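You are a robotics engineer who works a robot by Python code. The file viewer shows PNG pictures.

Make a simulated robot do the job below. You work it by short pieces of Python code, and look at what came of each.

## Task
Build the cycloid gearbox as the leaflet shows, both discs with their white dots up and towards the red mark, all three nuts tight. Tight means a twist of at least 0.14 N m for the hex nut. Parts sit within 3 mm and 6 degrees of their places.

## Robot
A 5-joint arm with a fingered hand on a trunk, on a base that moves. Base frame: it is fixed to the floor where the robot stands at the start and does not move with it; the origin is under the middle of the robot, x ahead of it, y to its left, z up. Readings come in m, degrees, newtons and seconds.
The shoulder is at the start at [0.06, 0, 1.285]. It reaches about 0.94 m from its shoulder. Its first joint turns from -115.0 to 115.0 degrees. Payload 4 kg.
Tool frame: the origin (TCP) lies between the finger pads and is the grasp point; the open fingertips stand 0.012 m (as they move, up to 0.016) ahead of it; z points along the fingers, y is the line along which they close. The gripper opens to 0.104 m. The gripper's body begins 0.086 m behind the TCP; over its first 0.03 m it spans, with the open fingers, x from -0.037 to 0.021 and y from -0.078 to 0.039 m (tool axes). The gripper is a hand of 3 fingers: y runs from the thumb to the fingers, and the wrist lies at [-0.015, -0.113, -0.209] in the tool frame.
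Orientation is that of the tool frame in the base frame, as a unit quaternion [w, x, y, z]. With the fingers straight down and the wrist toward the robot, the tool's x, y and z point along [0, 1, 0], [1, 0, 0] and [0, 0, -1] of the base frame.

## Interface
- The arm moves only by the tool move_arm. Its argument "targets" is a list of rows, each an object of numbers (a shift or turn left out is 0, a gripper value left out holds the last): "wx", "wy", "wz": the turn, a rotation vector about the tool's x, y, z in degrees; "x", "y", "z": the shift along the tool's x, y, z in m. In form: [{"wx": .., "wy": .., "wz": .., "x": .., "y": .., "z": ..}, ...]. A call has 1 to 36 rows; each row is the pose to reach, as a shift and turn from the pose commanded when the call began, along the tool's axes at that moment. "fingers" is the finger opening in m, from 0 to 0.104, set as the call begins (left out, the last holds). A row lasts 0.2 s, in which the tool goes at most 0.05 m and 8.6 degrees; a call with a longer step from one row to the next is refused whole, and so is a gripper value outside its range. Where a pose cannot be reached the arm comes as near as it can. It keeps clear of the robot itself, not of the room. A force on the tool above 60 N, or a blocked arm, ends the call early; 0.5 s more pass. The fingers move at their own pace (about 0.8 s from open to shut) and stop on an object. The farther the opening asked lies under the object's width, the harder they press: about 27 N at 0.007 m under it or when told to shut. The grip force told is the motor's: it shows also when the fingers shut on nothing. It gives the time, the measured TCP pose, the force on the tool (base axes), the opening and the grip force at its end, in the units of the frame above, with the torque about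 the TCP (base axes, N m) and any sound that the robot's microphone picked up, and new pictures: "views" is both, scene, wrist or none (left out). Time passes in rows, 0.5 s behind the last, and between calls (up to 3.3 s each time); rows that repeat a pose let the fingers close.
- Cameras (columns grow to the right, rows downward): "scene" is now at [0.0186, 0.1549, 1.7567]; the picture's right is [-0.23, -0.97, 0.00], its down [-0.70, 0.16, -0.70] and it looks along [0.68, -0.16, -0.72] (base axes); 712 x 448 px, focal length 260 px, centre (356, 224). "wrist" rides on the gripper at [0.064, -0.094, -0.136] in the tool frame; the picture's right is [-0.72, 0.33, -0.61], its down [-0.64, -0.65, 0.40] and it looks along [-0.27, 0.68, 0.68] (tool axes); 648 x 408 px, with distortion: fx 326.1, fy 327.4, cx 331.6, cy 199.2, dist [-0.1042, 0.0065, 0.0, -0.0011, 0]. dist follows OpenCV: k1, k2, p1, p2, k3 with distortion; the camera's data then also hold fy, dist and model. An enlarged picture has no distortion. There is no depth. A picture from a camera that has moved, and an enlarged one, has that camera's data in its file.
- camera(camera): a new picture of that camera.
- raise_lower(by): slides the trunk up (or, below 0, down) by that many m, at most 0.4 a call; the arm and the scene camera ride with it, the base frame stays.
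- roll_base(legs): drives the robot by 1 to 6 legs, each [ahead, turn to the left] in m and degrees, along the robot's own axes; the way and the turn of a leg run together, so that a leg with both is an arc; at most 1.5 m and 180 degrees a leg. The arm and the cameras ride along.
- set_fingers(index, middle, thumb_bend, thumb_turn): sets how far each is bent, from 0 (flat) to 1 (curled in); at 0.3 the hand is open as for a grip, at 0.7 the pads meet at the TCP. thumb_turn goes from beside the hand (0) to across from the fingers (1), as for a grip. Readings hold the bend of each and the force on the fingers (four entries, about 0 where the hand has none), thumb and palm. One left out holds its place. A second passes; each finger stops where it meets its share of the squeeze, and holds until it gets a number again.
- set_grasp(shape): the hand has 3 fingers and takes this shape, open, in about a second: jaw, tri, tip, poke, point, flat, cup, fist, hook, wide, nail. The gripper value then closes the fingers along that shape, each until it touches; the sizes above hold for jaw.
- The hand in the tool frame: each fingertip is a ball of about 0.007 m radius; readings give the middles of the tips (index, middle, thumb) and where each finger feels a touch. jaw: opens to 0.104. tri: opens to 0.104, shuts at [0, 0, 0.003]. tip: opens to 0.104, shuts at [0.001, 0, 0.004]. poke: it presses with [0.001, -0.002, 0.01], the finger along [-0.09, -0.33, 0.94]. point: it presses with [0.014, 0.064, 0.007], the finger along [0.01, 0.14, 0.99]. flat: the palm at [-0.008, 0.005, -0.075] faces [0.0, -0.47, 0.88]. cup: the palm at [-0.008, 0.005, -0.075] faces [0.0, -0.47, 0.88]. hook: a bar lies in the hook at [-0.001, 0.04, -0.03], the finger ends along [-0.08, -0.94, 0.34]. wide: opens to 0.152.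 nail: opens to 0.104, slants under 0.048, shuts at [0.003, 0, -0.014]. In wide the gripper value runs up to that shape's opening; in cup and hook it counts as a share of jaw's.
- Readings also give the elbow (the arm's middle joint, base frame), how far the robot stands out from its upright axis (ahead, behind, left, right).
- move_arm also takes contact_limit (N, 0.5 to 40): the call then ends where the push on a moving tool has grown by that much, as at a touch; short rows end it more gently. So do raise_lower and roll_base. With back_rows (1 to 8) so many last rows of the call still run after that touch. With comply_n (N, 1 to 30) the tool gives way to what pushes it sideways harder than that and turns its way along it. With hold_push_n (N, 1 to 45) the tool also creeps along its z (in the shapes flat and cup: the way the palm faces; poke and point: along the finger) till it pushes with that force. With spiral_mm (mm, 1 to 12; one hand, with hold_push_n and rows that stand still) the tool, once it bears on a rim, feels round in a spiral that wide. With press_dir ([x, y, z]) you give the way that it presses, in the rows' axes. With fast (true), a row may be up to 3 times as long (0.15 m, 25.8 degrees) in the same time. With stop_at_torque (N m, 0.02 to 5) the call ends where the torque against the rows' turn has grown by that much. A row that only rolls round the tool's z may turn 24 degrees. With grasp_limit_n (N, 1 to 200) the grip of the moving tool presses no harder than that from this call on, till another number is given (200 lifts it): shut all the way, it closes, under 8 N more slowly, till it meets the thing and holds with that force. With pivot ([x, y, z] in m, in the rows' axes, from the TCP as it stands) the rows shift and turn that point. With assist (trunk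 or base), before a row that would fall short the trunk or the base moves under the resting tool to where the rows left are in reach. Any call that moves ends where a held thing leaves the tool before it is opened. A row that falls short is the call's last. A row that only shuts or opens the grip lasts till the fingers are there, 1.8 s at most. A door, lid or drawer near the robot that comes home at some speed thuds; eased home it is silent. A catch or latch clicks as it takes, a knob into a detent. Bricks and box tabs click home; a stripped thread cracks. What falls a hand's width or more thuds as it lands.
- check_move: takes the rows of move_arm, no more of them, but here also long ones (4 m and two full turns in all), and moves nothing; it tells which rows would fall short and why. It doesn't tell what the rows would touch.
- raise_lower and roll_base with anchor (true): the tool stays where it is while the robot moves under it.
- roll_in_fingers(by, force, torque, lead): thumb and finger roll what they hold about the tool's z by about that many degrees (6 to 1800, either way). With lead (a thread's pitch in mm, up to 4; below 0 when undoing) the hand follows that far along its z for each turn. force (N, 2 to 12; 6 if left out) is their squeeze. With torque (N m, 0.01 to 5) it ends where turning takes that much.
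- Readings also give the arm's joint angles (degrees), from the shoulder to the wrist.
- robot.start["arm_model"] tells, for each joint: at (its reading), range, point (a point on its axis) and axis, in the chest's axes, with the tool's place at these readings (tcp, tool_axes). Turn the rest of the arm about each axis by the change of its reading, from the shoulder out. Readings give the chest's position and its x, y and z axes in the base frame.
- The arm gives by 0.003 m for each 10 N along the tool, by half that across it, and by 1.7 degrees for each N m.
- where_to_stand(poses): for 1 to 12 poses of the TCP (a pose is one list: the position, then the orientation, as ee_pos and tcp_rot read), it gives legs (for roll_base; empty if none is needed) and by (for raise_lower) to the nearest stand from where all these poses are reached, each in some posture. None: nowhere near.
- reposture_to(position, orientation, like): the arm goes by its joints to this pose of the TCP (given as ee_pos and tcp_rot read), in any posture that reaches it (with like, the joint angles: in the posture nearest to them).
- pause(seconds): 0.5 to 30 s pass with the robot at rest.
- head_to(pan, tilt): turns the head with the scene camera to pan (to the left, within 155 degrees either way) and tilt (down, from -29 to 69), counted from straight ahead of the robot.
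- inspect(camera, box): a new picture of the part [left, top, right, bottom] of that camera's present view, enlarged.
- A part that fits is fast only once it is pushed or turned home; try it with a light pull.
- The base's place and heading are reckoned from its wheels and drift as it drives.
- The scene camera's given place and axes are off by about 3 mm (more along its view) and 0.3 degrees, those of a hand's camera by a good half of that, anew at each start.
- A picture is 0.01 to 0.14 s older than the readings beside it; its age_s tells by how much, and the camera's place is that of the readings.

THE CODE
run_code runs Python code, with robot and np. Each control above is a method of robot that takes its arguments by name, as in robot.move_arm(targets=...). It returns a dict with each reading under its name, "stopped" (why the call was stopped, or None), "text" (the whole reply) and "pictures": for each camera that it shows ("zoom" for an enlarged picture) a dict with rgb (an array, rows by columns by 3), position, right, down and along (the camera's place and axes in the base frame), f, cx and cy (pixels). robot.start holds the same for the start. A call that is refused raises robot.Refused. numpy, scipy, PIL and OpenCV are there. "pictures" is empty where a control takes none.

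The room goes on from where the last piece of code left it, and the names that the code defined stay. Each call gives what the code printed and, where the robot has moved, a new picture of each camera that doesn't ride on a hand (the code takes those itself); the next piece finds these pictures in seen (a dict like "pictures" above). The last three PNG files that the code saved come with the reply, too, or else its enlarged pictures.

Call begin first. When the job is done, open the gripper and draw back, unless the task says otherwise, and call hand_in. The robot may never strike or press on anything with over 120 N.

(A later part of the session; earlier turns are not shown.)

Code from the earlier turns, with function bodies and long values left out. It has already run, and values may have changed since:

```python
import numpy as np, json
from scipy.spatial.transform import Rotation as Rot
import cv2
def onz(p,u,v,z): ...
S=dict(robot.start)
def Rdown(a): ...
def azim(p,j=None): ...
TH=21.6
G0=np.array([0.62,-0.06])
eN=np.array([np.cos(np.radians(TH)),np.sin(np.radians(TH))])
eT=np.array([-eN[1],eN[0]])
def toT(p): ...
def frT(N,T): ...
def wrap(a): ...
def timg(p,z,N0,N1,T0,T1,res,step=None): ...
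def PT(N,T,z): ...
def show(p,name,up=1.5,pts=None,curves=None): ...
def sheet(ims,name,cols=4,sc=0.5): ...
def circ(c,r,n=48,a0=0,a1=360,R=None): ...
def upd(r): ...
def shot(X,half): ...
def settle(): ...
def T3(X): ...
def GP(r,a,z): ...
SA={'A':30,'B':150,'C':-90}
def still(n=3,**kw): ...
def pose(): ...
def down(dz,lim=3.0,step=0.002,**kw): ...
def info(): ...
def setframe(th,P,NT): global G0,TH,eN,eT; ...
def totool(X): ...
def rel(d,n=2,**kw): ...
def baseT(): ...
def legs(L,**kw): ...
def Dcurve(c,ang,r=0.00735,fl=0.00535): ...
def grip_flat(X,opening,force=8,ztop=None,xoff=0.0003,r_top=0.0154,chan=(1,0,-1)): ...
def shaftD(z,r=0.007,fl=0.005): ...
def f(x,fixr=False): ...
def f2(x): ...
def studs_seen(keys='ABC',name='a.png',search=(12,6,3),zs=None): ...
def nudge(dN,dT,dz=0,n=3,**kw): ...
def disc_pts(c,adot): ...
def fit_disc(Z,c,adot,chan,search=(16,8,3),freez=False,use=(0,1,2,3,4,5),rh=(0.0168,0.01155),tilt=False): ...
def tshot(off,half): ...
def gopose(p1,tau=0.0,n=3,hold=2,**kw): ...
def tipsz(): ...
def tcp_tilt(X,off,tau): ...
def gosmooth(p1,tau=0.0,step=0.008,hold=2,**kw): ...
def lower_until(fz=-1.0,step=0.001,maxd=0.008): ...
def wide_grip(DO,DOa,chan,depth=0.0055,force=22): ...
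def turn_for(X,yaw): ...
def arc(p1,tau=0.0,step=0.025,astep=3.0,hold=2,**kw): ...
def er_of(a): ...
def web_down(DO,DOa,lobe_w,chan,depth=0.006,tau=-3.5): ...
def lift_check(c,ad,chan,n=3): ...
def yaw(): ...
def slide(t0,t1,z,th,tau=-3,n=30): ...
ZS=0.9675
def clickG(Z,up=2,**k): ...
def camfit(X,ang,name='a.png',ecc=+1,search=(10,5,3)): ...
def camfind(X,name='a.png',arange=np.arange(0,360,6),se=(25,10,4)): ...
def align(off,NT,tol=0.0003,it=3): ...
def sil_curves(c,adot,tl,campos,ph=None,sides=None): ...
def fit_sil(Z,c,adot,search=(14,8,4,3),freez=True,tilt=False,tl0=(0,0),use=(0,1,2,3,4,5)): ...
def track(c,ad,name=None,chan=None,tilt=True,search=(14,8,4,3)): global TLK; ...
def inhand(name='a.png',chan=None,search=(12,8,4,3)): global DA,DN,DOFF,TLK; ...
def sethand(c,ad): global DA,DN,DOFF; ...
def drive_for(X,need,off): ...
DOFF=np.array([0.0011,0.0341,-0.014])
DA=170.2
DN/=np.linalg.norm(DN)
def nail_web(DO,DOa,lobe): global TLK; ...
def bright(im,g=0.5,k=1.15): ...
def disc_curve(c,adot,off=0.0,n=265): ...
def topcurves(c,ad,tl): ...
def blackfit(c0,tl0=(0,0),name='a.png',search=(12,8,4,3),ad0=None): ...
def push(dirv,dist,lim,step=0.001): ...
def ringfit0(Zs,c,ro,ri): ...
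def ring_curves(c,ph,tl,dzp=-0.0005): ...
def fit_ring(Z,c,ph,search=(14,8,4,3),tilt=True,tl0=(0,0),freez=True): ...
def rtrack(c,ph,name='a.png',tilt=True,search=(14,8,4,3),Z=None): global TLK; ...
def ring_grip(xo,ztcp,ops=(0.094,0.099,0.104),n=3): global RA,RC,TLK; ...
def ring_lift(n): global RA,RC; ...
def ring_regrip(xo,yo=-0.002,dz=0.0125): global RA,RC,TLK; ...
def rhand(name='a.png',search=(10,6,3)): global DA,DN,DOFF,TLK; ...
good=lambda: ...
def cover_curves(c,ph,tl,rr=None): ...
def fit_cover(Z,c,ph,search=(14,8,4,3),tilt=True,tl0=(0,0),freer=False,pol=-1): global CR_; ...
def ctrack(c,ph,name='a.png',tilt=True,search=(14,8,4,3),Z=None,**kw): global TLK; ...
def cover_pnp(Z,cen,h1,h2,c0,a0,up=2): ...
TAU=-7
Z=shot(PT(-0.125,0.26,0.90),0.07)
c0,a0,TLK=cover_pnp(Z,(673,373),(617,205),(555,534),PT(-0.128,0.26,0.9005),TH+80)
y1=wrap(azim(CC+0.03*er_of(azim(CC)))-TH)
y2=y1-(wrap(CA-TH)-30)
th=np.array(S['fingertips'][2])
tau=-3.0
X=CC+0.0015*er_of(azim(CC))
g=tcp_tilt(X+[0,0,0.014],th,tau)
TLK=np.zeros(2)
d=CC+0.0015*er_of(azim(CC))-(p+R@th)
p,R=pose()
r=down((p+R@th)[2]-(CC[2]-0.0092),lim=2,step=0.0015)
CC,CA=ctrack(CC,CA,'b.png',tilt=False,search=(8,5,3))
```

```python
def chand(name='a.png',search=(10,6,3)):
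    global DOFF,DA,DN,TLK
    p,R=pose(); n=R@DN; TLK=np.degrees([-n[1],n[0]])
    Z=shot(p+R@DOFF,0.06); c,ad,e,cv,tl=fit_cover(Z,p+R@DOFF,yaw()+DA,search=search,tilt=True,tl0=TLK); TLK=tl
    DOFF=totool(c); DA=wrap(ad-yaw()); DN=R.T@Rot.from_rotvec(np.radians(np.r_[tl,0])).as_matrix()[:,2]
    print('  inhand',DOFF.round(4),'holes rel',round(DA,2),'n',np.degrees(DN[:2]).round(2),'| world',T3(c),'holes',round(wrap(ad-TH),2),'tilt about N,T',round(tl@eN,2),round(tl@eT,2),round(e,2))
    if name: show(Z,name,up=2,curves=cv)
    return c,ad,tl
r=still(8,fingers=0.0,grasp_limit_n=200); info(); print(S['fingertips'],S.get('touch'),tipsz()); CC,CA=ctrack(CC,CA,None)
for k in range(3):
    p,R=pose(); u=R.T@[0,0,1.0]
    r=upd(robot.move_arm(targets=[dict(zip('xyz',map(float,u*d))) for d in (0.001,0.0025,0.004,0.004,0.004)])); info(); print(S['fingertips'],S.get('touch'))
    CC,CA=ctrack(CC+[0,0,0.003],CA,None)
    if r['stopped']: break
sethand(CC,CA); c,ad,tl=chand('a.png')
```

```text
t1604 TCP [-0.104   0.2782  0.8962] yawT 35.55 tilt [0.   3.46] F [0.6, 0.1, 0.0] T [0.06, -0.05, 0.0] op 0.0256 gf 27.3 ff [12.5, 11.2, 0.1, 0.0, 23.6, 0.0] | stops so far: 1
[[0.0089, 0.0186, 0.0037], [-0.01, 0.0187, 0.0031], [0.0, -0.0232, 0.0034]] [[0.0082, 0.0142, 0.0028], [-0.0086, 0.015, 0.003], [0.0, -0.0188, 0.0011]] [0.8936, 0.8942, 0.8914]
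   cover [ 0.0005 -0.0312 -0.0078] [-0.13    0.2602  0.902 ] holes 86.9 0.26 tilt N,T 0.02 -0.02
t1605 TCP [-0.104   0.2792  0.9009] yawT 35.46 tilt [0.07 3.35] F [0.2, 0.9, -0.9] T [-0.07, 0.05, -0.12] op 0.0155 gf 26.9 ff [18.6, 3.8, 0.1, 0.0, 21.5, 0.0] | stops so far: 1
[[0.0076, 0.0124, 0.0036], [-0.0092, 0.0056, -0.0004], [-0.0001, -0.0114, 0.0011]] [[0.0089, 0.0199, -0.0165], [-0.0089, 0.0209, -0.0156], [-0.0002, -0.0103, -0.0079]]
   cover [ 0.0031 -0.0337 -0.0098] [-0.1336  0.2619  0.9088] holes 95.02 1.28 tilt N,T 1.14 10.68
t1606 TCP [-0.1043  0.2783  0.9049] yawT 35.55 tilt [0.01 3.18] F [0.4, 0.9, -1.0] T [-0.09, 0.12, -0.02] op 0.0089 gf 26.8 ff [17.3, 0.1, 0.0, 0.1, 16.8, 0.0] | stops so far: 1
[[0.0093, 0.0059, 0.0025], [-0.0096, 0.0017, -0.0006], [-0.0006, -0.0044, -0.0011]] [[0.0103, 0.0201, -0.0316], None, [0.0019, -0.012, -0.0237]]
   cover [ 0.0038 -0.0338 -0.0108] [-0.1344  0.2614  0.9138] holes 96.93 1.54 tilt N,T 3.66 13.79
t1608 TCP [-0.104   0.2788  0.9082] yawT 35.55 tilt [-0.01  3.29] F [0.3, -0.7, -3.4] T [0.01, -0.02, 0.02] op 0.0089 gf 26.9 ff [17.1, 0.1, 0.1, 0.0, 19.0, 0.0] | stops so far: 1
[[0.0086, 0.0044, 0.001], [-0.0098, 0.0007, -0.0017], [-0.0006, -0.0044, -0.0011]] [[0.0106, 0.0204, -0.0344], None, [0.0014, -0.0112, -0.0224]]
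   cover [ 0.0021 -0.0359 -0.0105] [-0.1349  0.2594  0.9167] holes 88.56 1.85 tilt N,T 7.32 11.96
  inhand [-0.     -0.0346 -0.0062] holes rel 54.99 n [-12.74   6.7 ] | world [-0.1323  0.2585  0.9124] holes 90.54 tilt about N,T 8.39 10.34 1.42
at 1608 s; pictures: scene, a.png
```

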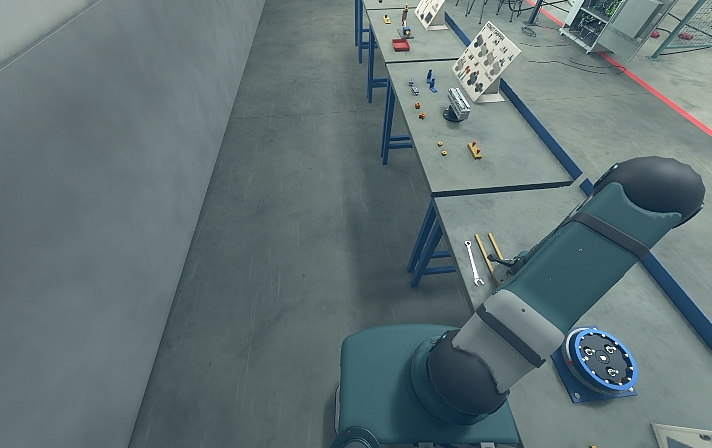

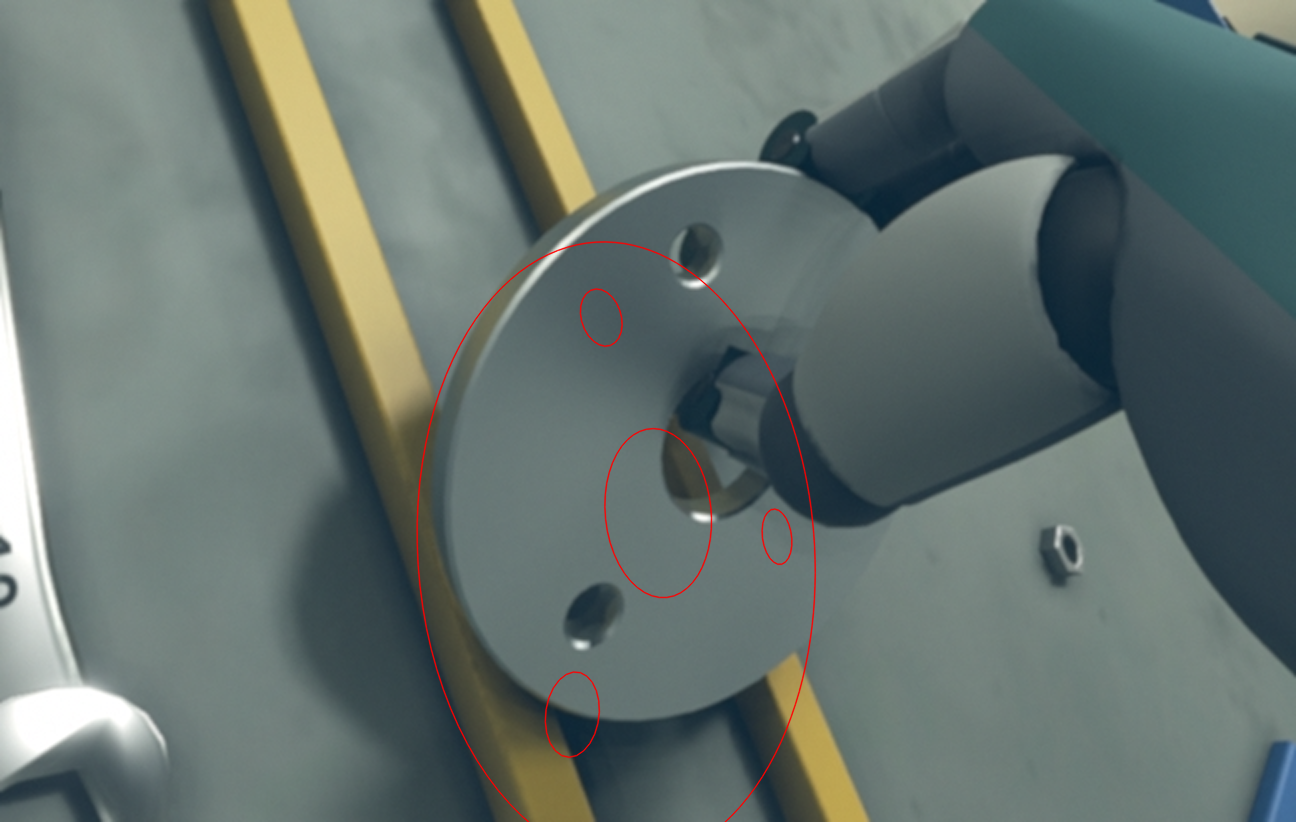

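```python
r=down(0.009,lim=4,step=0.001); info()
for o in (0.014,0.019,0.024,0.03,0.036,0.043):
    r=still(3,fingers=o); info()
print(tipsz()); Z=shot(PT(-0.13,0.26,0.90),0.07); show(Z,'a.png',up=2)
```

```text
t1609 TCP [-0.1041  0.2798  0.9042] yawT 35.67 tilt [-0.07  2.8 ] F [1.2, 0.3, -0.9] T [-0.1, 0.08, 0.03] op 0.0088 gf 27.1 ff [19.2, 0.2, 0.1, 0.1, 17.8, 0.1] | stops so far: 1
stopped in row 6: touch
t1611 TCP [-0.1043  0.2786  0.904 ] yawT 35.60 tilt [-0.05  3.  ] F [0.2, -0.3, -1.6] T [-0.03, 0.04, 0.01] op 0.0146 gf 0.0 ff [1.3, 0.2, 0.0, 0.0, 0.4, 0.0] | stops so far: 1
t1611 TCP [-0.1042  0.2786  0.904 ] yawT 35.55 tilt [-0.  3.] F [1.5, 1.6, -1.7] T [-0.07, 0.03, 0.01] op 0.0173 gf 0.0 ff [0.8, 0.8, 0.0, 0.0, 0.2, 0.1] | stops so far: 1
t1613 TCP [-0.1053  0.2785  0.9038] yawT 35.62 tilt [-0.    2.94] F [-1.1, -0.6, 0.3] T [-0.01, 0.04, -0.01] op 0.0254 gf 6.8 ff [3.0, 1.8, 0.0, 0.1, 5.2, 0.0] | stops so far: 1
t1614 TCP [-0.1041  0.2787  0.9041] yawT 35.55 tilt [-0.    3.08] F [0.0, 0.7, -2.7] T [-0.02, 0.05, 0.01] op 0.0311 gf 0.1 ff [0.3, 1.3, 0.0, 0.0, 0.5, 0.1] | stops so far: 1
t1616 TCP [-0.104   0.2787  0.9044] yawT 35.55 tilt [0.03 3.14] F [0.3, -0.3, 1.5] T [0.03, -0.01, 0.0] op 0.035 gf 0.1 ff [0.1, 1.7, 0.1, 0.0, 0.9, 0.0] | stops so far: 1
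t1617 TCP [-0.1044  0.2785  0.9037] yawT 35.55 tilt [0.03 3.07] F [0.5, 0.0, -0.4] T [-0.01, 0.0, 0.0] op 0.0434 gf 0.0 ff [0.0, 0.0, 0.0, 0.0, 0.0, 0.0] | stops so far: 1
[0.9014, 0.901, 0.8993]
at 1617 s; pictures: scene, a.png
```

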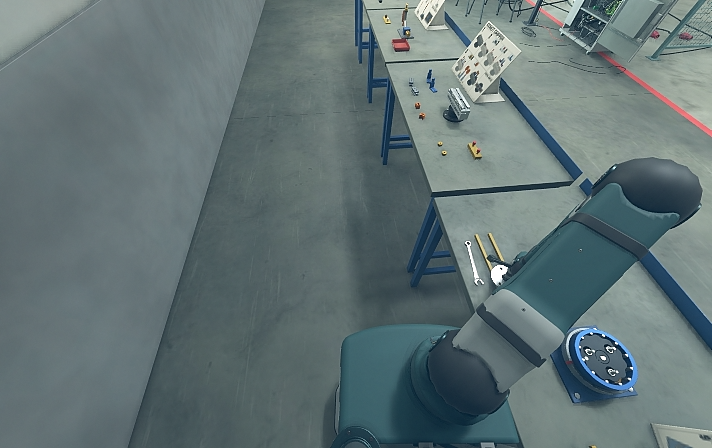

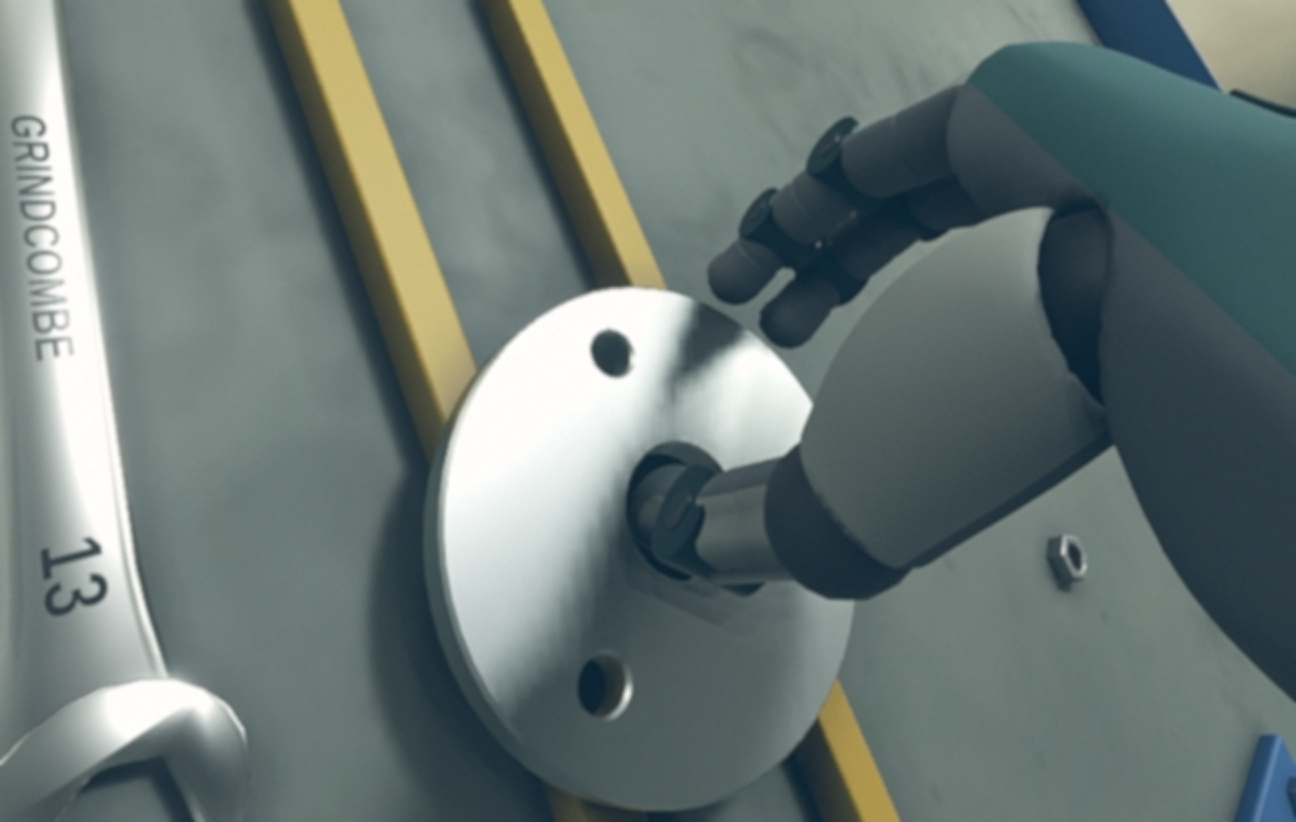

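```python
c0,a0,TLK=cover_pnp(Z,(682,510),(612,353),(605,686),PT(-0.13,0.26,0.9005),TH+88)
CC,CA=ctrack(c0,a0,None,Z=Z,search=(8,5,3),tilt=False)
t=totool(CC); rel([t[0],t[1]+0.0308,0],3)
r=down(pose()[0][2]-0.8998,lim=2,step=0.001); info(); print(tipsz())
r=still(8,fingers=0.0,grasp_limit_n=22); info(); print(S['fingertips'],S.get('touch'),tipsz()); CC,CA=ctrack(CC,CA,None)
for k in range(5):
    p,R=pose(); u=R.T@[0,0,1.0]
    r=upd(robot.move_arm(targets=[dict(zip('xyz',map(float,u*d))) for d in (0.001,0.002,0.0025,0.0025)])); info(); print(S['fingertips'],S.get('touch'))
    CC,CA=ctrack(CC+[0,0,0.002],CA,None)
    if r['stopped'] or S['opening']<0.021: break
sethand(CC,CA); c,ad,tl=chand('a.png')
```

```text
cover [-0.0017 -0.0289  0.0011] [-0.1268  0.2604  0.901 ] holes 93.05 0.33 tilt N,T 0.0 0.0
t1619 TCP [-0.1008  0.2786  0.9011] yawT 35.67 tilt [-0.24  3.49] F [-0.4, 0.3, 0.1] T [0.0, -0.02, 0.01] op 0.0434 gf 0.0 ff [0.0, 0.1, 0.0, 0.1, 0.0, 0.0] | stops so far: 1
[0.899, 0.8987, 0.8965]
t1621 TCP [-0.1013  0.2796  0.9008] yawT 35.73 tilt [-0.23  3.42] F [1.2, 0.0, -0.2] T [0.01, 0.03, 0.03] op 0.0285 gf 22.4 ff [9.6, 9.4, 0.0, 0.0, 19.1, 0.0] | stops so far: 1
[[0.0089, 0.0192, 0.0043], [-0.0095, 0.0193, 0.0033], [-0.001, -0.0238, 0.0021]] [[0.0069, 0.0155, 0.004], [-0.0087, 0.0154, 0.0029], [-0.0003, -0.0191, 0.003]] [0.8976, 0.8987, 0.8973]
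   cover [-0.0003 -0.032  -0.0023] [-0.1272  0.2606  0.9012] holes 92.69 0.27 tilt N,T -0.23 0.14
t1622 TCP [-0.1021  0.2798  0.9016] yawT 35.85 tilt [-0.27  3.29] F [0.8, -1.2, -2.8] T [0.01, -0.02, 0.02] op 0.0276 gf 22.2 ff [9.3, 9.1, 0.0, 0.0, 19.3, 0.1] | stops so far: 1
[[0.0089, 0.0192, 0.0043], [-0.0095, 0.0193, 0.0033], [-0.0011, -0.0244, 0.0026]] [[0.0068, 0.015, 0.0021], [-0.0087, 0.0139, 0.0032], [0.0003, -0.019, 0.0028]]
   cover [-0.0002 -0.0323 -0.0015] [-0.1282  0.2606  0.9012] holes 92.82 0.29 tilt N,T -0.3 -0.95
t1623 TCP [-0.1017  0.2788  0.904 ] yawT 35.74 tilt [-0.23  3.44] F [0.1, 1.0, -3.7] T [0.07, -0.05, 0.03] op 0.0274 gf 22.5 ff [9.5, 8.8, 0.1, 0.0, 19.2, 0.0] | stops so far: 1
[[0.0089, 0.0192, 0.0043], [-0.0095, 0.0193, 0.0033], [-0.0007, -0.024, 0.0023]] [[0.0074, 0.0149, 0.0033], [-0.009, 0.0137, 0.0027], [-0.0002, -0.0193, 0.0026]]
   cover [ 0.0005 -0.0327 -0.0007] [-0.1284  0.2601  0.9027] holes 91.81 0.31 tilt N,T -0.13 -2.41
t1624 TCP [-0.1012  0.2785  0.9068] yawT 35.67 tilt [-0.25  3.55] F [0.5, -0.3, -3.7] T [0.11, -0.06, 0.02] op 0.0275 gf 21.8 ff [9.8, 8.5, 0.0, 0.1, 19.1, 0.1] | stops so far: 1
[[0.0089, 0.0192, 0.0043], [-0.0095, 0.0193, 0.0033], [-0.0007, -0.024, 0.0023]] [[0.0069, 0.0152, 0.0028], [-0.0091, 0.0142, 0.0035], [-0.0005, -0.0182, 0.0028]]
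   cover [ 0.0005 -0.0327 -0.0003] [-0.128   0.2599  0.9051] holes 91.77 0.31 tilt N,T 0.94 -2.62
t1625 TCP [-0.1015  0.2792  0.9082] yawT 35.74 tilt [-0.25  3.55] F [-0.3, 0.3, -4.8] T [0.1, -0.09, 0.01] op 0.0275 gf 21.8 ff [9.7, 8.4, 0.1, 0.1, 19.1, 0.0] | stops so far: 1
[[0.0089, 0.0192, 0.0043], [-0.0095, 0.0193, 0.0033], [-0.0007, -0.024, 0.0023]] [[0.0068, 0.0151, 0.0031], [-0.0091, 0.0139, 0.0031], [0.0, -0.0189, 0.0028]]
   cover [ 0.0006 -0.0327 -0.0003] [-0.1283  0.2606  0.9065] holes 91.87 0.31 tilt N,T 0.91 -2.61
t1626 TCP [-0.1014  0.279   0.9119] yawT 35.78 tilt [-0.23  3.59] F [0.7, 1.1, -4.4] T [0.09, -0.06, -0.03] op 0.0275 gf 22.1 ff [9.7, 8.5, 0.0, 0.1, 19.1, 0.0] | stops so far: 1
[[0.0089, 0.0192, 0.0043], [-0.0095, 0.0193, 0.0033], [-0.0007, -0.024, 0.0023]] [[0.007, 0.0149, 0.0034], [-0.0087, 0.0141, 0.0031], [-0.0001, -0.019, 0.0029]]
   cover [ 0.0005 -0.0327 -0.0003] [-0.1282  0.2603  0.9102] holes 91.82 0.3 tilt N,T 1.03 -2.61
  inhand [ 0.0005 -0.0328 -0.0003] holes rel 56.01 n [0.48 0.92] | world [-0.1283  0.2603  0.9102] holes 91.79 tilt about N,T 0.99 -2.59 0.29
at 1626 s; pictures: scene, a.png
```

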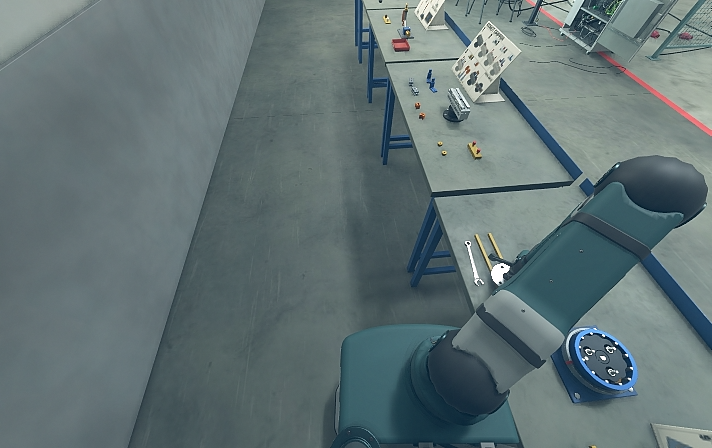

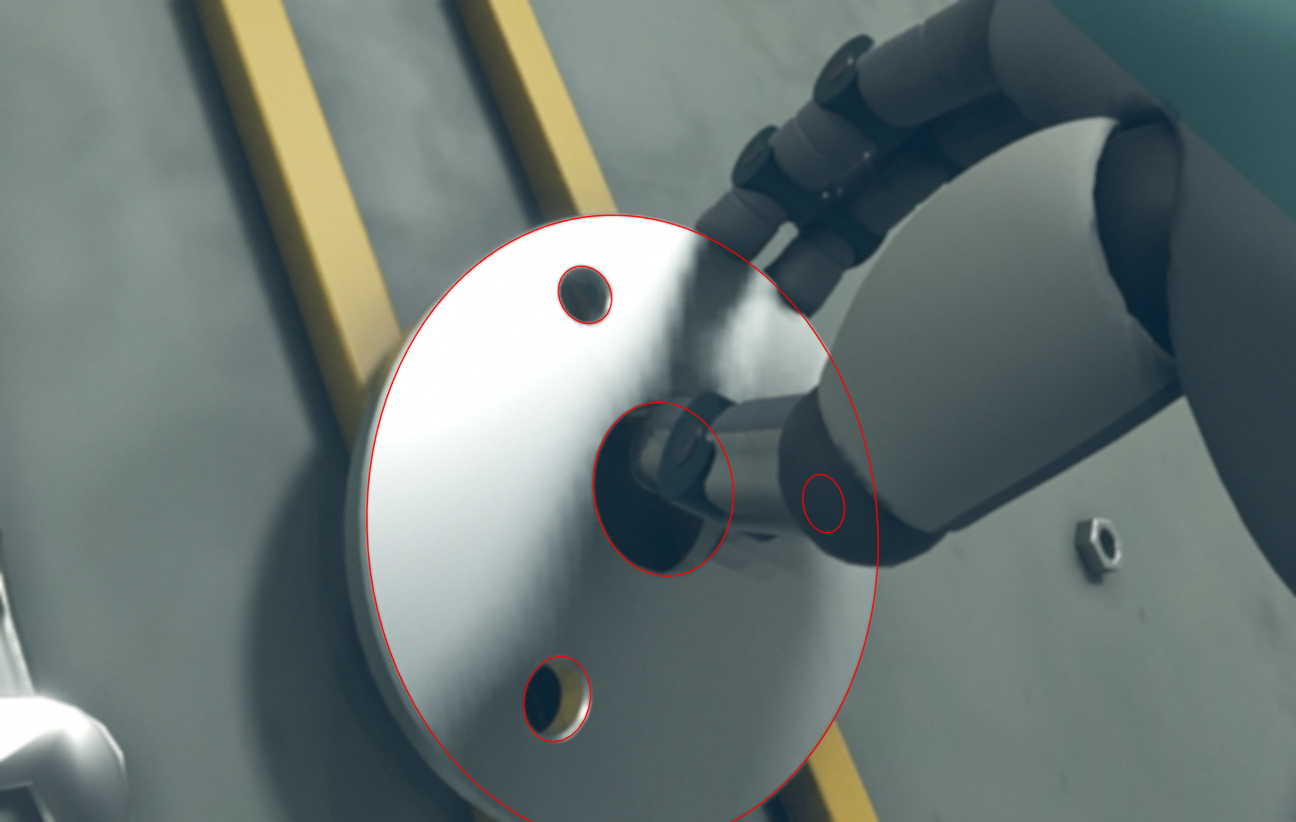

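```python
r=down(0.011,lim=2.5,step=0.001); lower_until(-0.8,maxd=0.003); still(5,fingers=0.043); info()
TLK=np.zeros(2); CC,CA=ctrack(np.r_[c[:2],0.901],ad,None,tilt=False,search=(10,5,3))
th=np.array(S['fingertips'][2]); tau=-5.0; X=np.r_[(CC+0.002*er_of(azim(CC)))[:2],0.8965]
gopose(tcp_tilt(X,th,tau),tau); gopose(tcp_tilt(X,th,tau),tau,n=1); CC,CA=ctrack(CC,CA,None,tilt=False,search=(6,3))
dz=tipsz()[2]-(CC[2]-0.0068); p,R=pose(); rel(R.T@[0,0,-dz],4); info(); print(tipsz(),CC[2])
r=still(8,fingers=0.0,grasp_limit_n=26); info(); print(S['fingertips'],S.get('touch'),tipsz()); CC,CA=ctrack(CC,CA,None)
for k in range(4):
    p,R=pose(); u=R.T@[0,0,1.0]
    r=upd(robot.move_arm(targets=[dict(zip('xyz',map(float,u*d))) for d in (0.001,0.002,0.0025,0.0025)])); info(); print(S['fingertips'],S.get('touch'))
    CC,CA=ctrack(CC+[0,0,0.002],CA,None)
    if r['stopped'] or S['opening']<0.021: break
sethand(CC,CA); c,ad,tl=chand('a.png')
```

```text
t1629 TCP [-0.1007  0.2783  0.9012] yawT 35.67 tilt [-0.29  3.41] F [0.1, 0.6, -0.1] T [-0.02, 0.0, -0.02] op 0.0264 gf 22.2 ff [10.1, 9.3, 0.0, 0.0, 19.6, 0.0] | stops so far: 1
t1631 TCP [-0.1021  0.2784  0.9001] yawT 35.74 tilt [-0.24  3.35] F [0.3, 0.1, 0.3] T [0.01, -0.01, 0.01] op 0.043 gf 0.0 ff [0.1, 0.0, 0.0, 0.1, 0.0, 0.0] | stops so far: 1
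   cover [-0.0004 -0.0318 -0.003 ] [-0.1278  0.2595  0.9012] holes 92.32 0.21 tilt N,T 0.0 0.0
   cover [-0.0001 -0.0307  0.0004] [-0.1275  0.26    0.9003] holes 92.24 0.19 tilt N,T 0.0 0.0
t1633 TCP [-0.1023  0.277   0.9006] yawT 35.10 tilt [0.14 4.98] F [0.7, 0.1, -0.1] T [-0.01, -0.04, 0.01] op 0.043 gf 0.1 ff [0.0, 0.0, 0.1, 0.0, 0.0, 0.0] | stops so far: 1
[0.899, 0.8987, 0.8941] 0.9003101991495884
t1636 TCP [-0.1028  0.2774  0.9004] yawT 35.17 tilt [0.13 4.88] F [0.1, -0.5, -0.4] T [-0.05, 0.06, 0.03] op 0.0259 gf 25.9 ff [11.6, 12.3, 0.0, 0.0, 25.1, 0.0] | stops so far: 1
[[0.0092, 0.0202, 0.0041], [-0.0087, 0.0196, 0.0046], [-0.0002, -0.0226, 0.0017]] [[0.0083, 0.0159, 0.0033], [-0.0094, 0.0156, 0.0035], [-0.0002, -0.0174, 0.0028]] [0.898, 0.8974, 0.8968]
   cover [ 0.0003 -0.0306 -0.0031] [-0.1281  0.26    0.9009] holes 92.0 0.26 tilt N,T -0.24 0.19
t1637 TCP [-0.1027  0.2768  0.9018] yawT 35.10 tilt [0.14 4.97] F [0.1, 0.3, -2.0] T [0.02, -0.01, -0.01] op 0.0258 gf 25.9 ff [11.7, 11.8, 0.0, 0.0, 24.6, 0.0] | stops so far: 1
[[0.0092, 0.0202, 0.0041], [-0.0087, 0.0196, 0.0046], [-0.0002, -0.0219, 0.0028]] [[0.008, 0.0166, 0.0035], [-0.0089, 0.0162, 0.0032], [-0.0001, -0.0177, 0.003]]
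   cover [ 0.0007 -0.0308 -0.0024] [-0.1284  0.2596  0.9016] holes 91.38 0.25 tilt N,T -0.13 -0.92
t1638 TCP [-0.1026  0.2777  0.904 ] yawT 35.17 tilt [0.15 5.15] F [-0.3, -0.1, -3.9] T [0.04, -0.05, -0.03] op 0.025 gf 26.0 ff [11.4, 11.7, 0.1, 0.0, 24.7, 0.1] | stops so far: 1
[[0.0092, 0.0202, 0.0041], [-0.0094, 0.0202, 0.003], [0.0002, -0.0222, 0.0029]] [[0.0074, 0.0165, 0.004], [-0.0092, 0.015, 0.0029], [0.0013, -0.0176, 0.0029]]
   cover [ 0.0013 -0.0312 -0.0017] [-0.1289  0.2609  0.9029] holes 90.64 0.27 tilt N,T 0.5 -2.27
t1639 TCP [-0.1029  0.2774  0.9063] yawT 35.07 tilt [0.12 5.16] F [-0.1, -0.3, -4.9] T [0.07, -0.07, 0.01] op 0.0247 gf 25.5 ff [11.4, 12.5, 0.0, 0.0, 25.0, 0.0] | stops so far: 1
[[0.0092, 0.0202, 0.0041], [-0.0081, 0.0198, 0.003], [0.0002, -0.0222, 0.0029]] [[0.008, 0.0156, 0.0043], [-0.0075, 0.0149, 0.003], [0.0001, -0.0184, 0.0026]]
   cover [ 0.0012 -0.0314 -0.0013] [-0.1293  0.2603  0.9048] holes 91.16 0.28 tilt N,T 1.1 -2.72
t1640 TCP [-0.1033  0.2764  0.9104] yawT 35.07 tilt [0.13 5.19] F [-0.3, -0.2, -4.1] T [0.05, -0.09, 0.0] op 0.0247 gf 25.8 ff [11.4, 12.7, 0.0, 0.0, 25.2, 0.0] | stops so far: 1
[[0.0092, 0.0202, 0.0041], [-0.0081, 0.0198, 0.003], [0.0002, -0.0222, 0.0029]] [[0.0075, 0.0162, 0.0038], [-0.008, 0.0153, 0.0035], [0.0006, -0.0178, 0.0032]]
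   cover [ 0.0011 -0.0315 -0.0013] [-0.1297  0.2593  0.9088] holes 91.23 0.29 tilt N,T 1.15 -2.7
  inhand [ 0.0011 -0.0314 -0.0013] holes rel 56.13 n [0.81 2.33] | world [-0.1296  0.2593  0.9088] holes 91.2 tilt about N,T 1.09 -2.74 0.25
at 1640 s; pictures: scene, a.png
```

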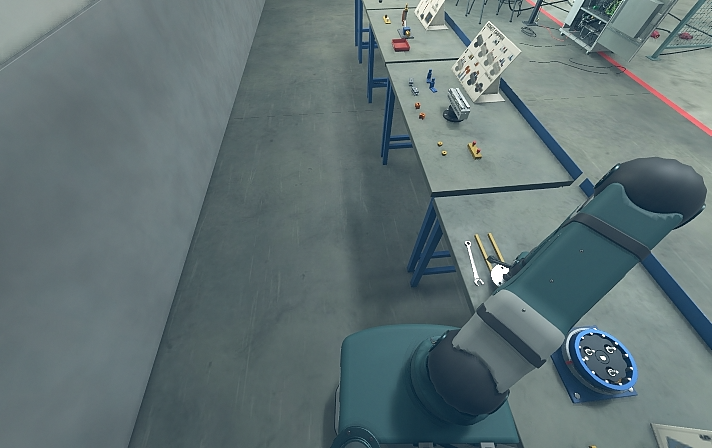

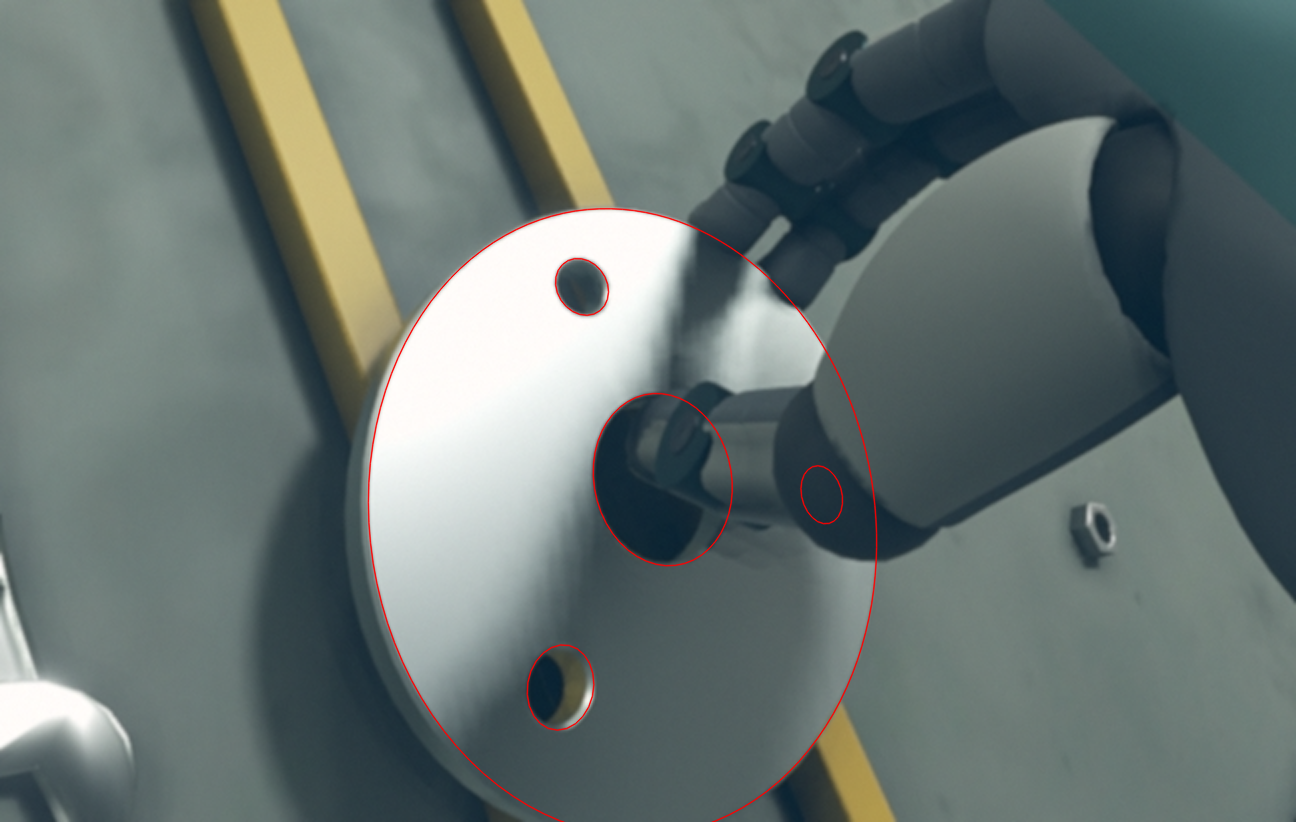

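```python
TAU=-2.0
need=30-DA; x,h=baseT(); Pq=PT(0,0,0.96)-Rdown(TH+need)@DOFF; best=None
for d in np.arange(0.1,0.35,0.001):
    t=-7.0; R_=d/np.radians(t); xx=x+R_*np.array([np.sin(np.radians(h+t))-np.sin(np.radians(h)),-np.cos(np.radians(h+t))+np.cos(np.radians(h))])
    j=frT(*(xx+0.06*np.array([np.cos(np.radians(h+t)),np.sin(np.radians(h+t))]))); e=abs(wrap(azim(Pq,j)-TH-need))
    if best is None or e<best[0]: best=(e,d,xx)
print(need,best)
r=arc(tcp_tilt(PT(-0.12,0.25,0.918),DOFF,TAU),TAU,step=0.005,hold=0)
r=legs([[best[1],-7.0]]); info(); c,ad,tl=chand(None)
good=lambda: not r['stopped'] and DOFF[2]<0.0006 and S['opening']>0.021
if good():
    r=arc(tcp_tilt(PT(-0.02,0.25,0.94),DOFF,TAU),TAU,step=0.018,hold=0); c,ad,tl=chand(None)
if good():
    r=arc(tcp_tilt(PT(0.0,0.15,0.99),DOFF,TAU),TAU,step=0.014,hold=0); c,ad,tl=chand(None)
if good():
    r=arc(tcp_tilt(PT(0.0,-0.0,0.992),DOFF,TAU),TAU,step=0.016,hold=2); info(); c,ad,tl=chand('b.png'); print(S['joint angles'])
    Z=shot(PT(0,0,0.96),0.085); show(Z,'a.png',up=2,curves=[circ(GP(0.034,a,ZS),0.003) for a in SA.values()]+ring_curves(PT(0.0004,-0.0006,0.9571),TH-0.6,[0,0]))
```

```text
-26.133125877245078 (np.float64(0.035955686846307344), np.float64(0.2150000000000001), array([-0.45719041,  0.1409737 ]))
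legs [[0.215, -7.0]] odo [-0.4557  0.1432] 77.21 cmd [-0.4572  0.1411] 77.54 None
t1643 TCP [-0.021   0.4275  0.9177] yawT 26.63 tilt [-0.08  1.73] F [0.2, 0.8, -4.2] T [0.09, -0.08, 0.0] op 0.0244 gf 25.5 ff [12.0, 11.4, 0.1, 0.0, 24.5, 0.0] | stops so far: 1
  inhand [ 0.0005 -0.0312 -0.0009] holes rel 56.73 n [0.27 2.15] | world [-0.0491  0.414   0.9177] holes 83.36 tilt about N,T -0.5 0.22 0.19
  inhand [ 0.001  -0.0312 -0.0007] holes rel 55.47 n [1.78 1.94] | world [-0.0209  0.2502  0.9393] holes 60.2 tilt about N,T -1.77 -0.46 0.32
  inhand [ 0.0014 -0.0316 -0.0003] holes rel 54.65 n [2.1  1.41] | world [5.000e-04 1.514e-01 9.898e-01] holes 46.16 tilt about N,T -1.94 0.04 0.41
t1652 TCP [ 0.0275 -0.0157  0.993 ] yawT -26.09 tilt [0.02 2.22] F [0.1, 0.3, -3.2] T [-0.02, -0.12, 0.01] op 0.024 gf 26.4 ff [13.6, 11.1, 0.1, 0.0, 25.6, 0.0] | stops so far: 1
  inhand [ 0.0004 -0.032  -0.0013] holes rel 55.29 n [0.5  1.63] | world [-0.0011 -0.0012  0.9931] holes 29.2 tilt about N,T -0.69 -0.32 0.45
[103.6, 35.9, 0.0, 122.1, 0.0, -17.2, 0.0]
at 1652 s; pictures: scene, b.png, a.png
```

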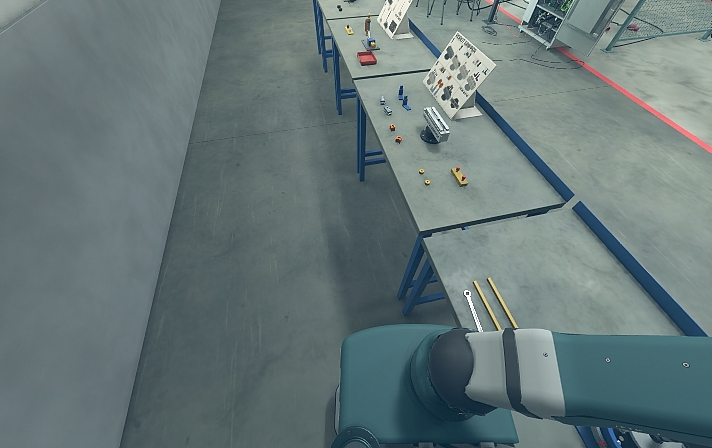

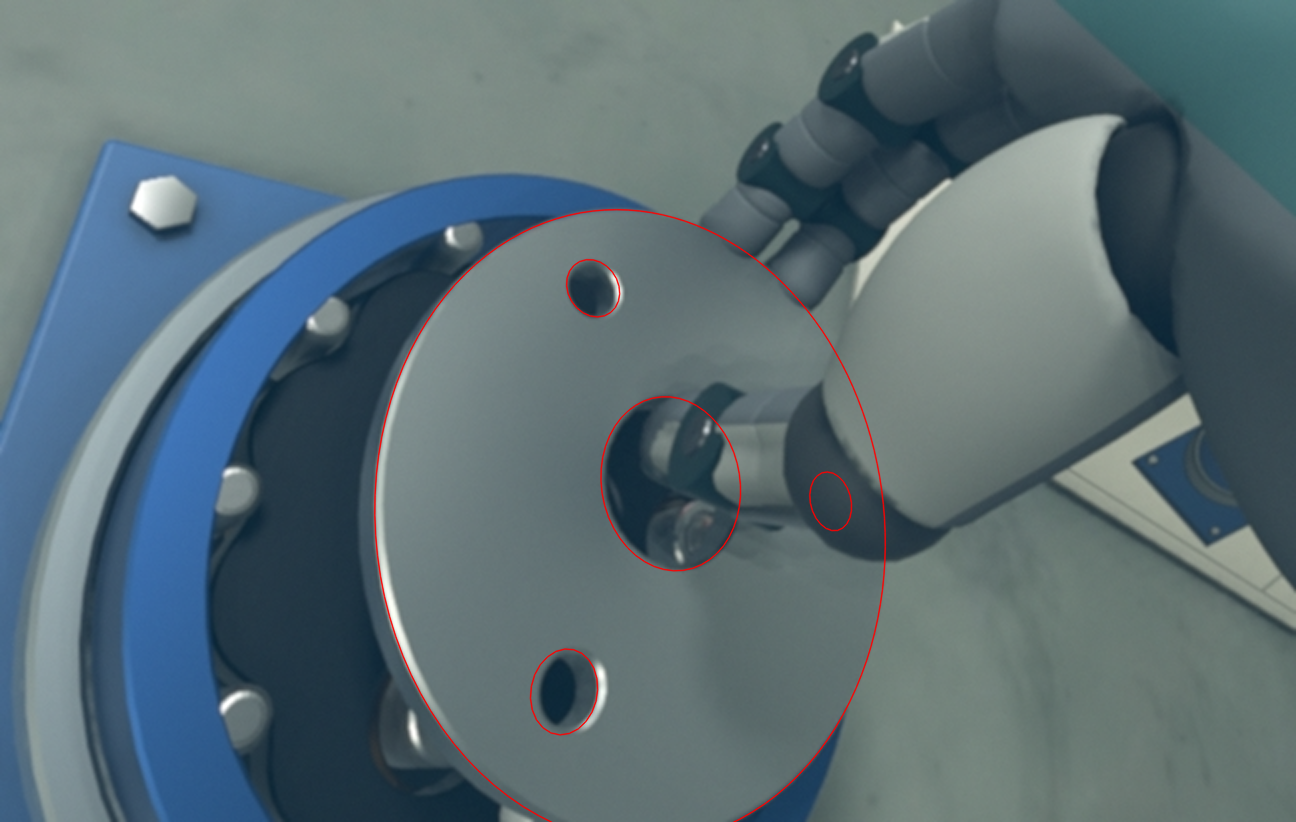

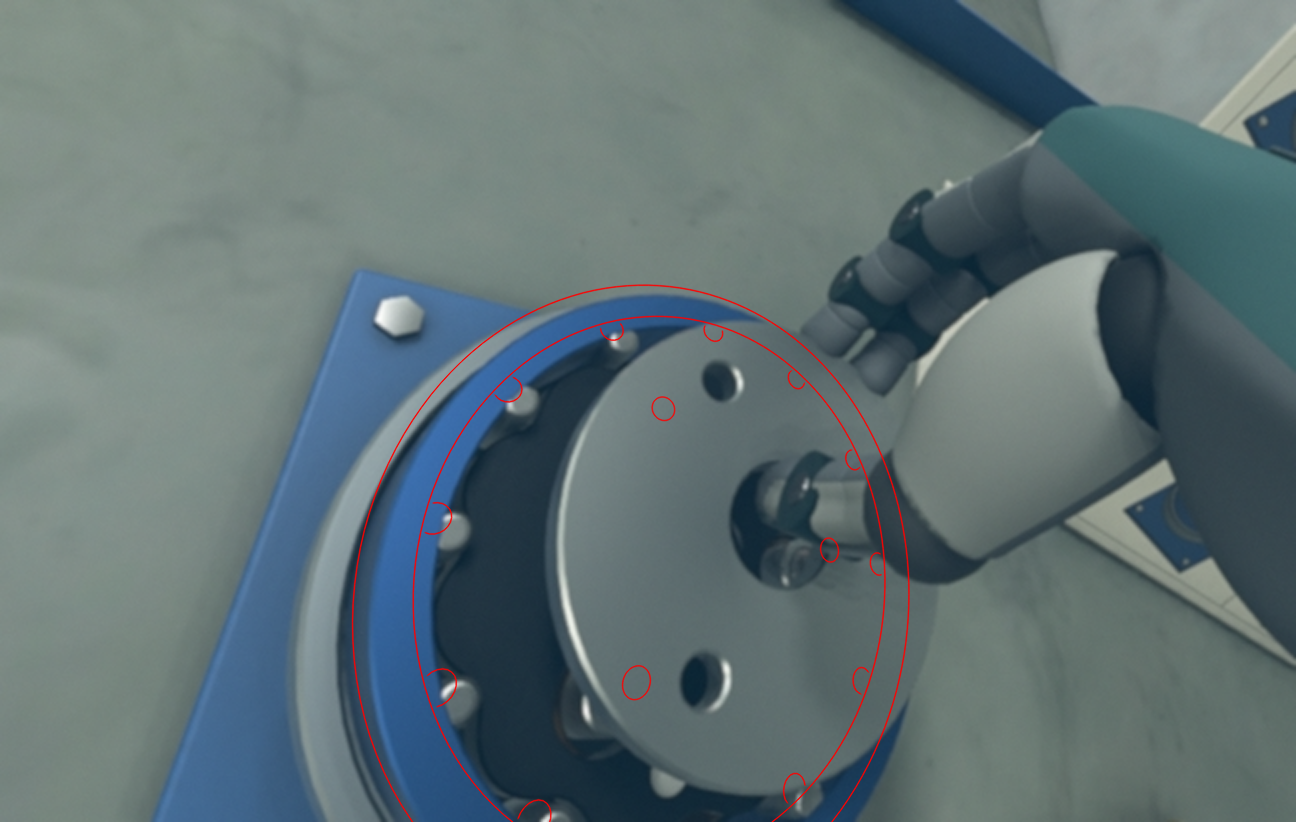

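```python
P0=onz(Z,455/2,531/2,0.9566); d0=P0-PT(0.0004,0.0594,0.9566); print(T3(P0))
rc,rph,e,cv,_=fit_ring(Z,PT(0.0004,-0.0006,0.9571)+d0,TH-0.6,search=(8,4,3),tilt=False,freez=False); print(T3(rc),wrap(rph-TH),e); show(Z,'a.png',up=2,curves=cv)
rc2,rph2,e,cv,_=fit_ring(Z,rc,rph,search=(4,3),tilt=False,freez=True); print(T3(rc2),wrap(rph2-TH),e)
ims=[]
for k in (0,1):
    X=c+0.034*er_of(ad+120*k); X[2]=c[2]+(np.cross(np.radians(np.r_[tl,0]),X-c))[2]; Zx=shot(X,0.012); t=toT(X); im=timg(Zx,X[2],t[0]-0.01,t[0]+0.01,t[1]-0.01,t[1]+0.01,0.00005)
    im=cv2.normalize(im,None,0,255,cv2.NORM_MINMAX); cv2.drawMarker(im,(200,200),(255,255,0),0,8,1); cv2.circle(im,(200,200),101,(255,0,0),1); ims.append(im); print(T3(X))
sheet(ims,'b.png',cols=2,sc=1.3)
```

```text
[-0.0011  0.0551  0.9566]
[-0.0018 -0.0043  0.9571] -0.9185676942370833 0.4325724820436574
[-0.002  -0.0042  0.9577] -1.0021923633315168 0.33942630541499624
[0.0286 0.0154 0.993 ]
[-0.0303  0.0162  0.9927]
at 1652 s; pictures: a.png, b.png
```

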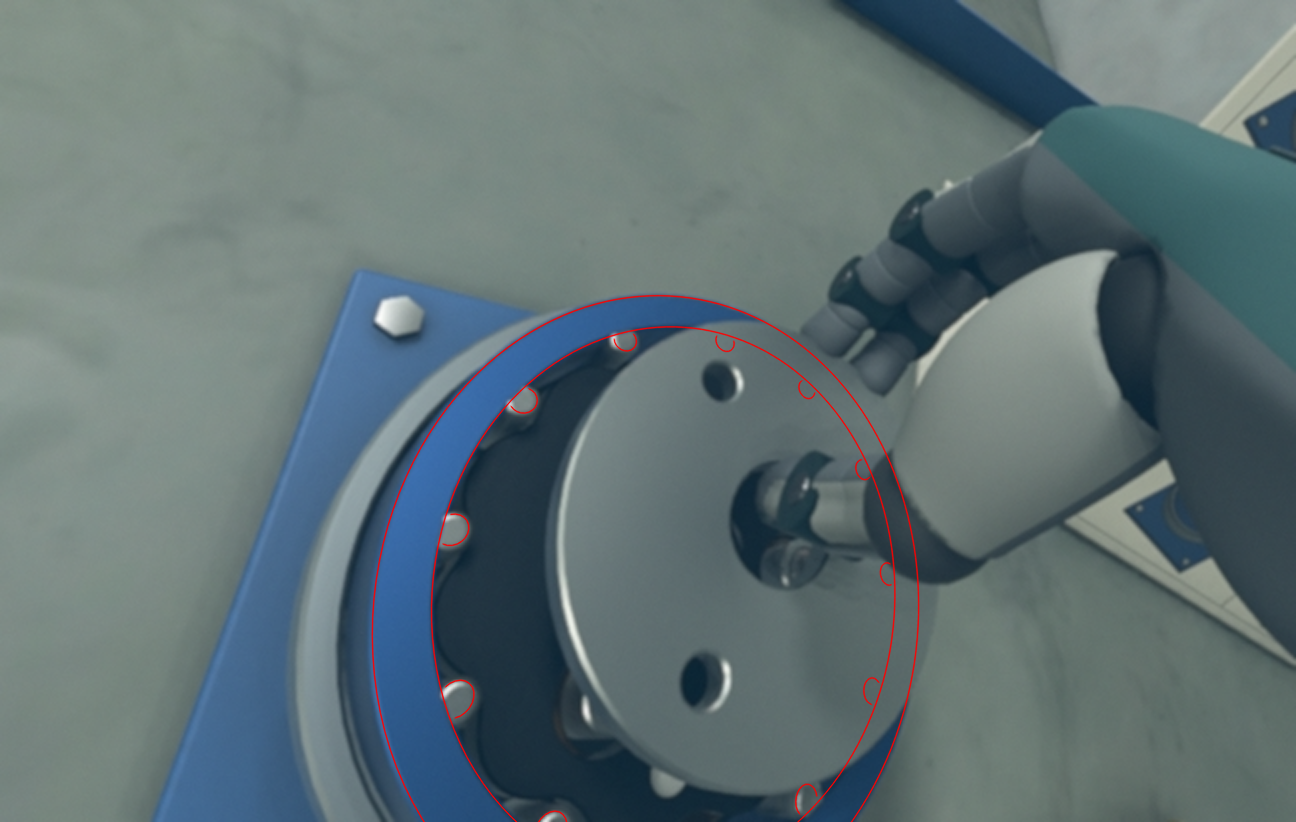

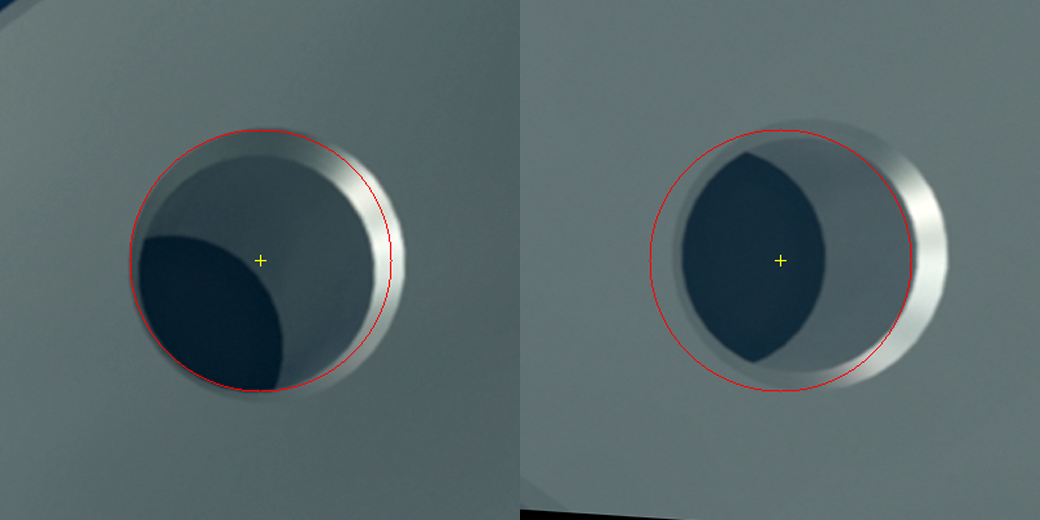

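```python
cc=c+np.r_[0.0002*eN-0.0007*eT,0]; DOFF=totool(cc); DA=56.15
setframe(rph+0.58,rc,(0.0004,-0.0006)); GC=G0.copy(); GA=TH
BOFF=DOFF-0.007*DN
p,R=pose(); e=-toT(p+R@BOFF); nudge(e[0],e[1],-0.012,n=4); align(BOFF,(0,0),it=2)
r=down(0.016,lim=2.0,step=0.001); info(); p,R=pose(); print('bottom',T3(p+R@BOFF),tipsz())
Z=shot(PT(0,0,0.97),0.06); show(Z,'a.png',up=2)
```

```text
aligned [8.000e-04 1.000e-04 9.741e-01]
t1658 TCP [ 0.0284 -0.0136  0.9653] yawT -25.73 tilt [-0.1   2.08] F [0.0, 0.2, -3.8] T [-0.01, -0.13, 0.02] op 0.0236 gf 25.8 ff [12.3, 11.4, 0.1, 0.1, 24.9, 0.0] | stops so far: 1
bottom [-1.000e-04 -0.000e+00  9.584e-01] [0.9618, 0.9612, 0.962]
at 1658 s; pictures: scene, a.png
```

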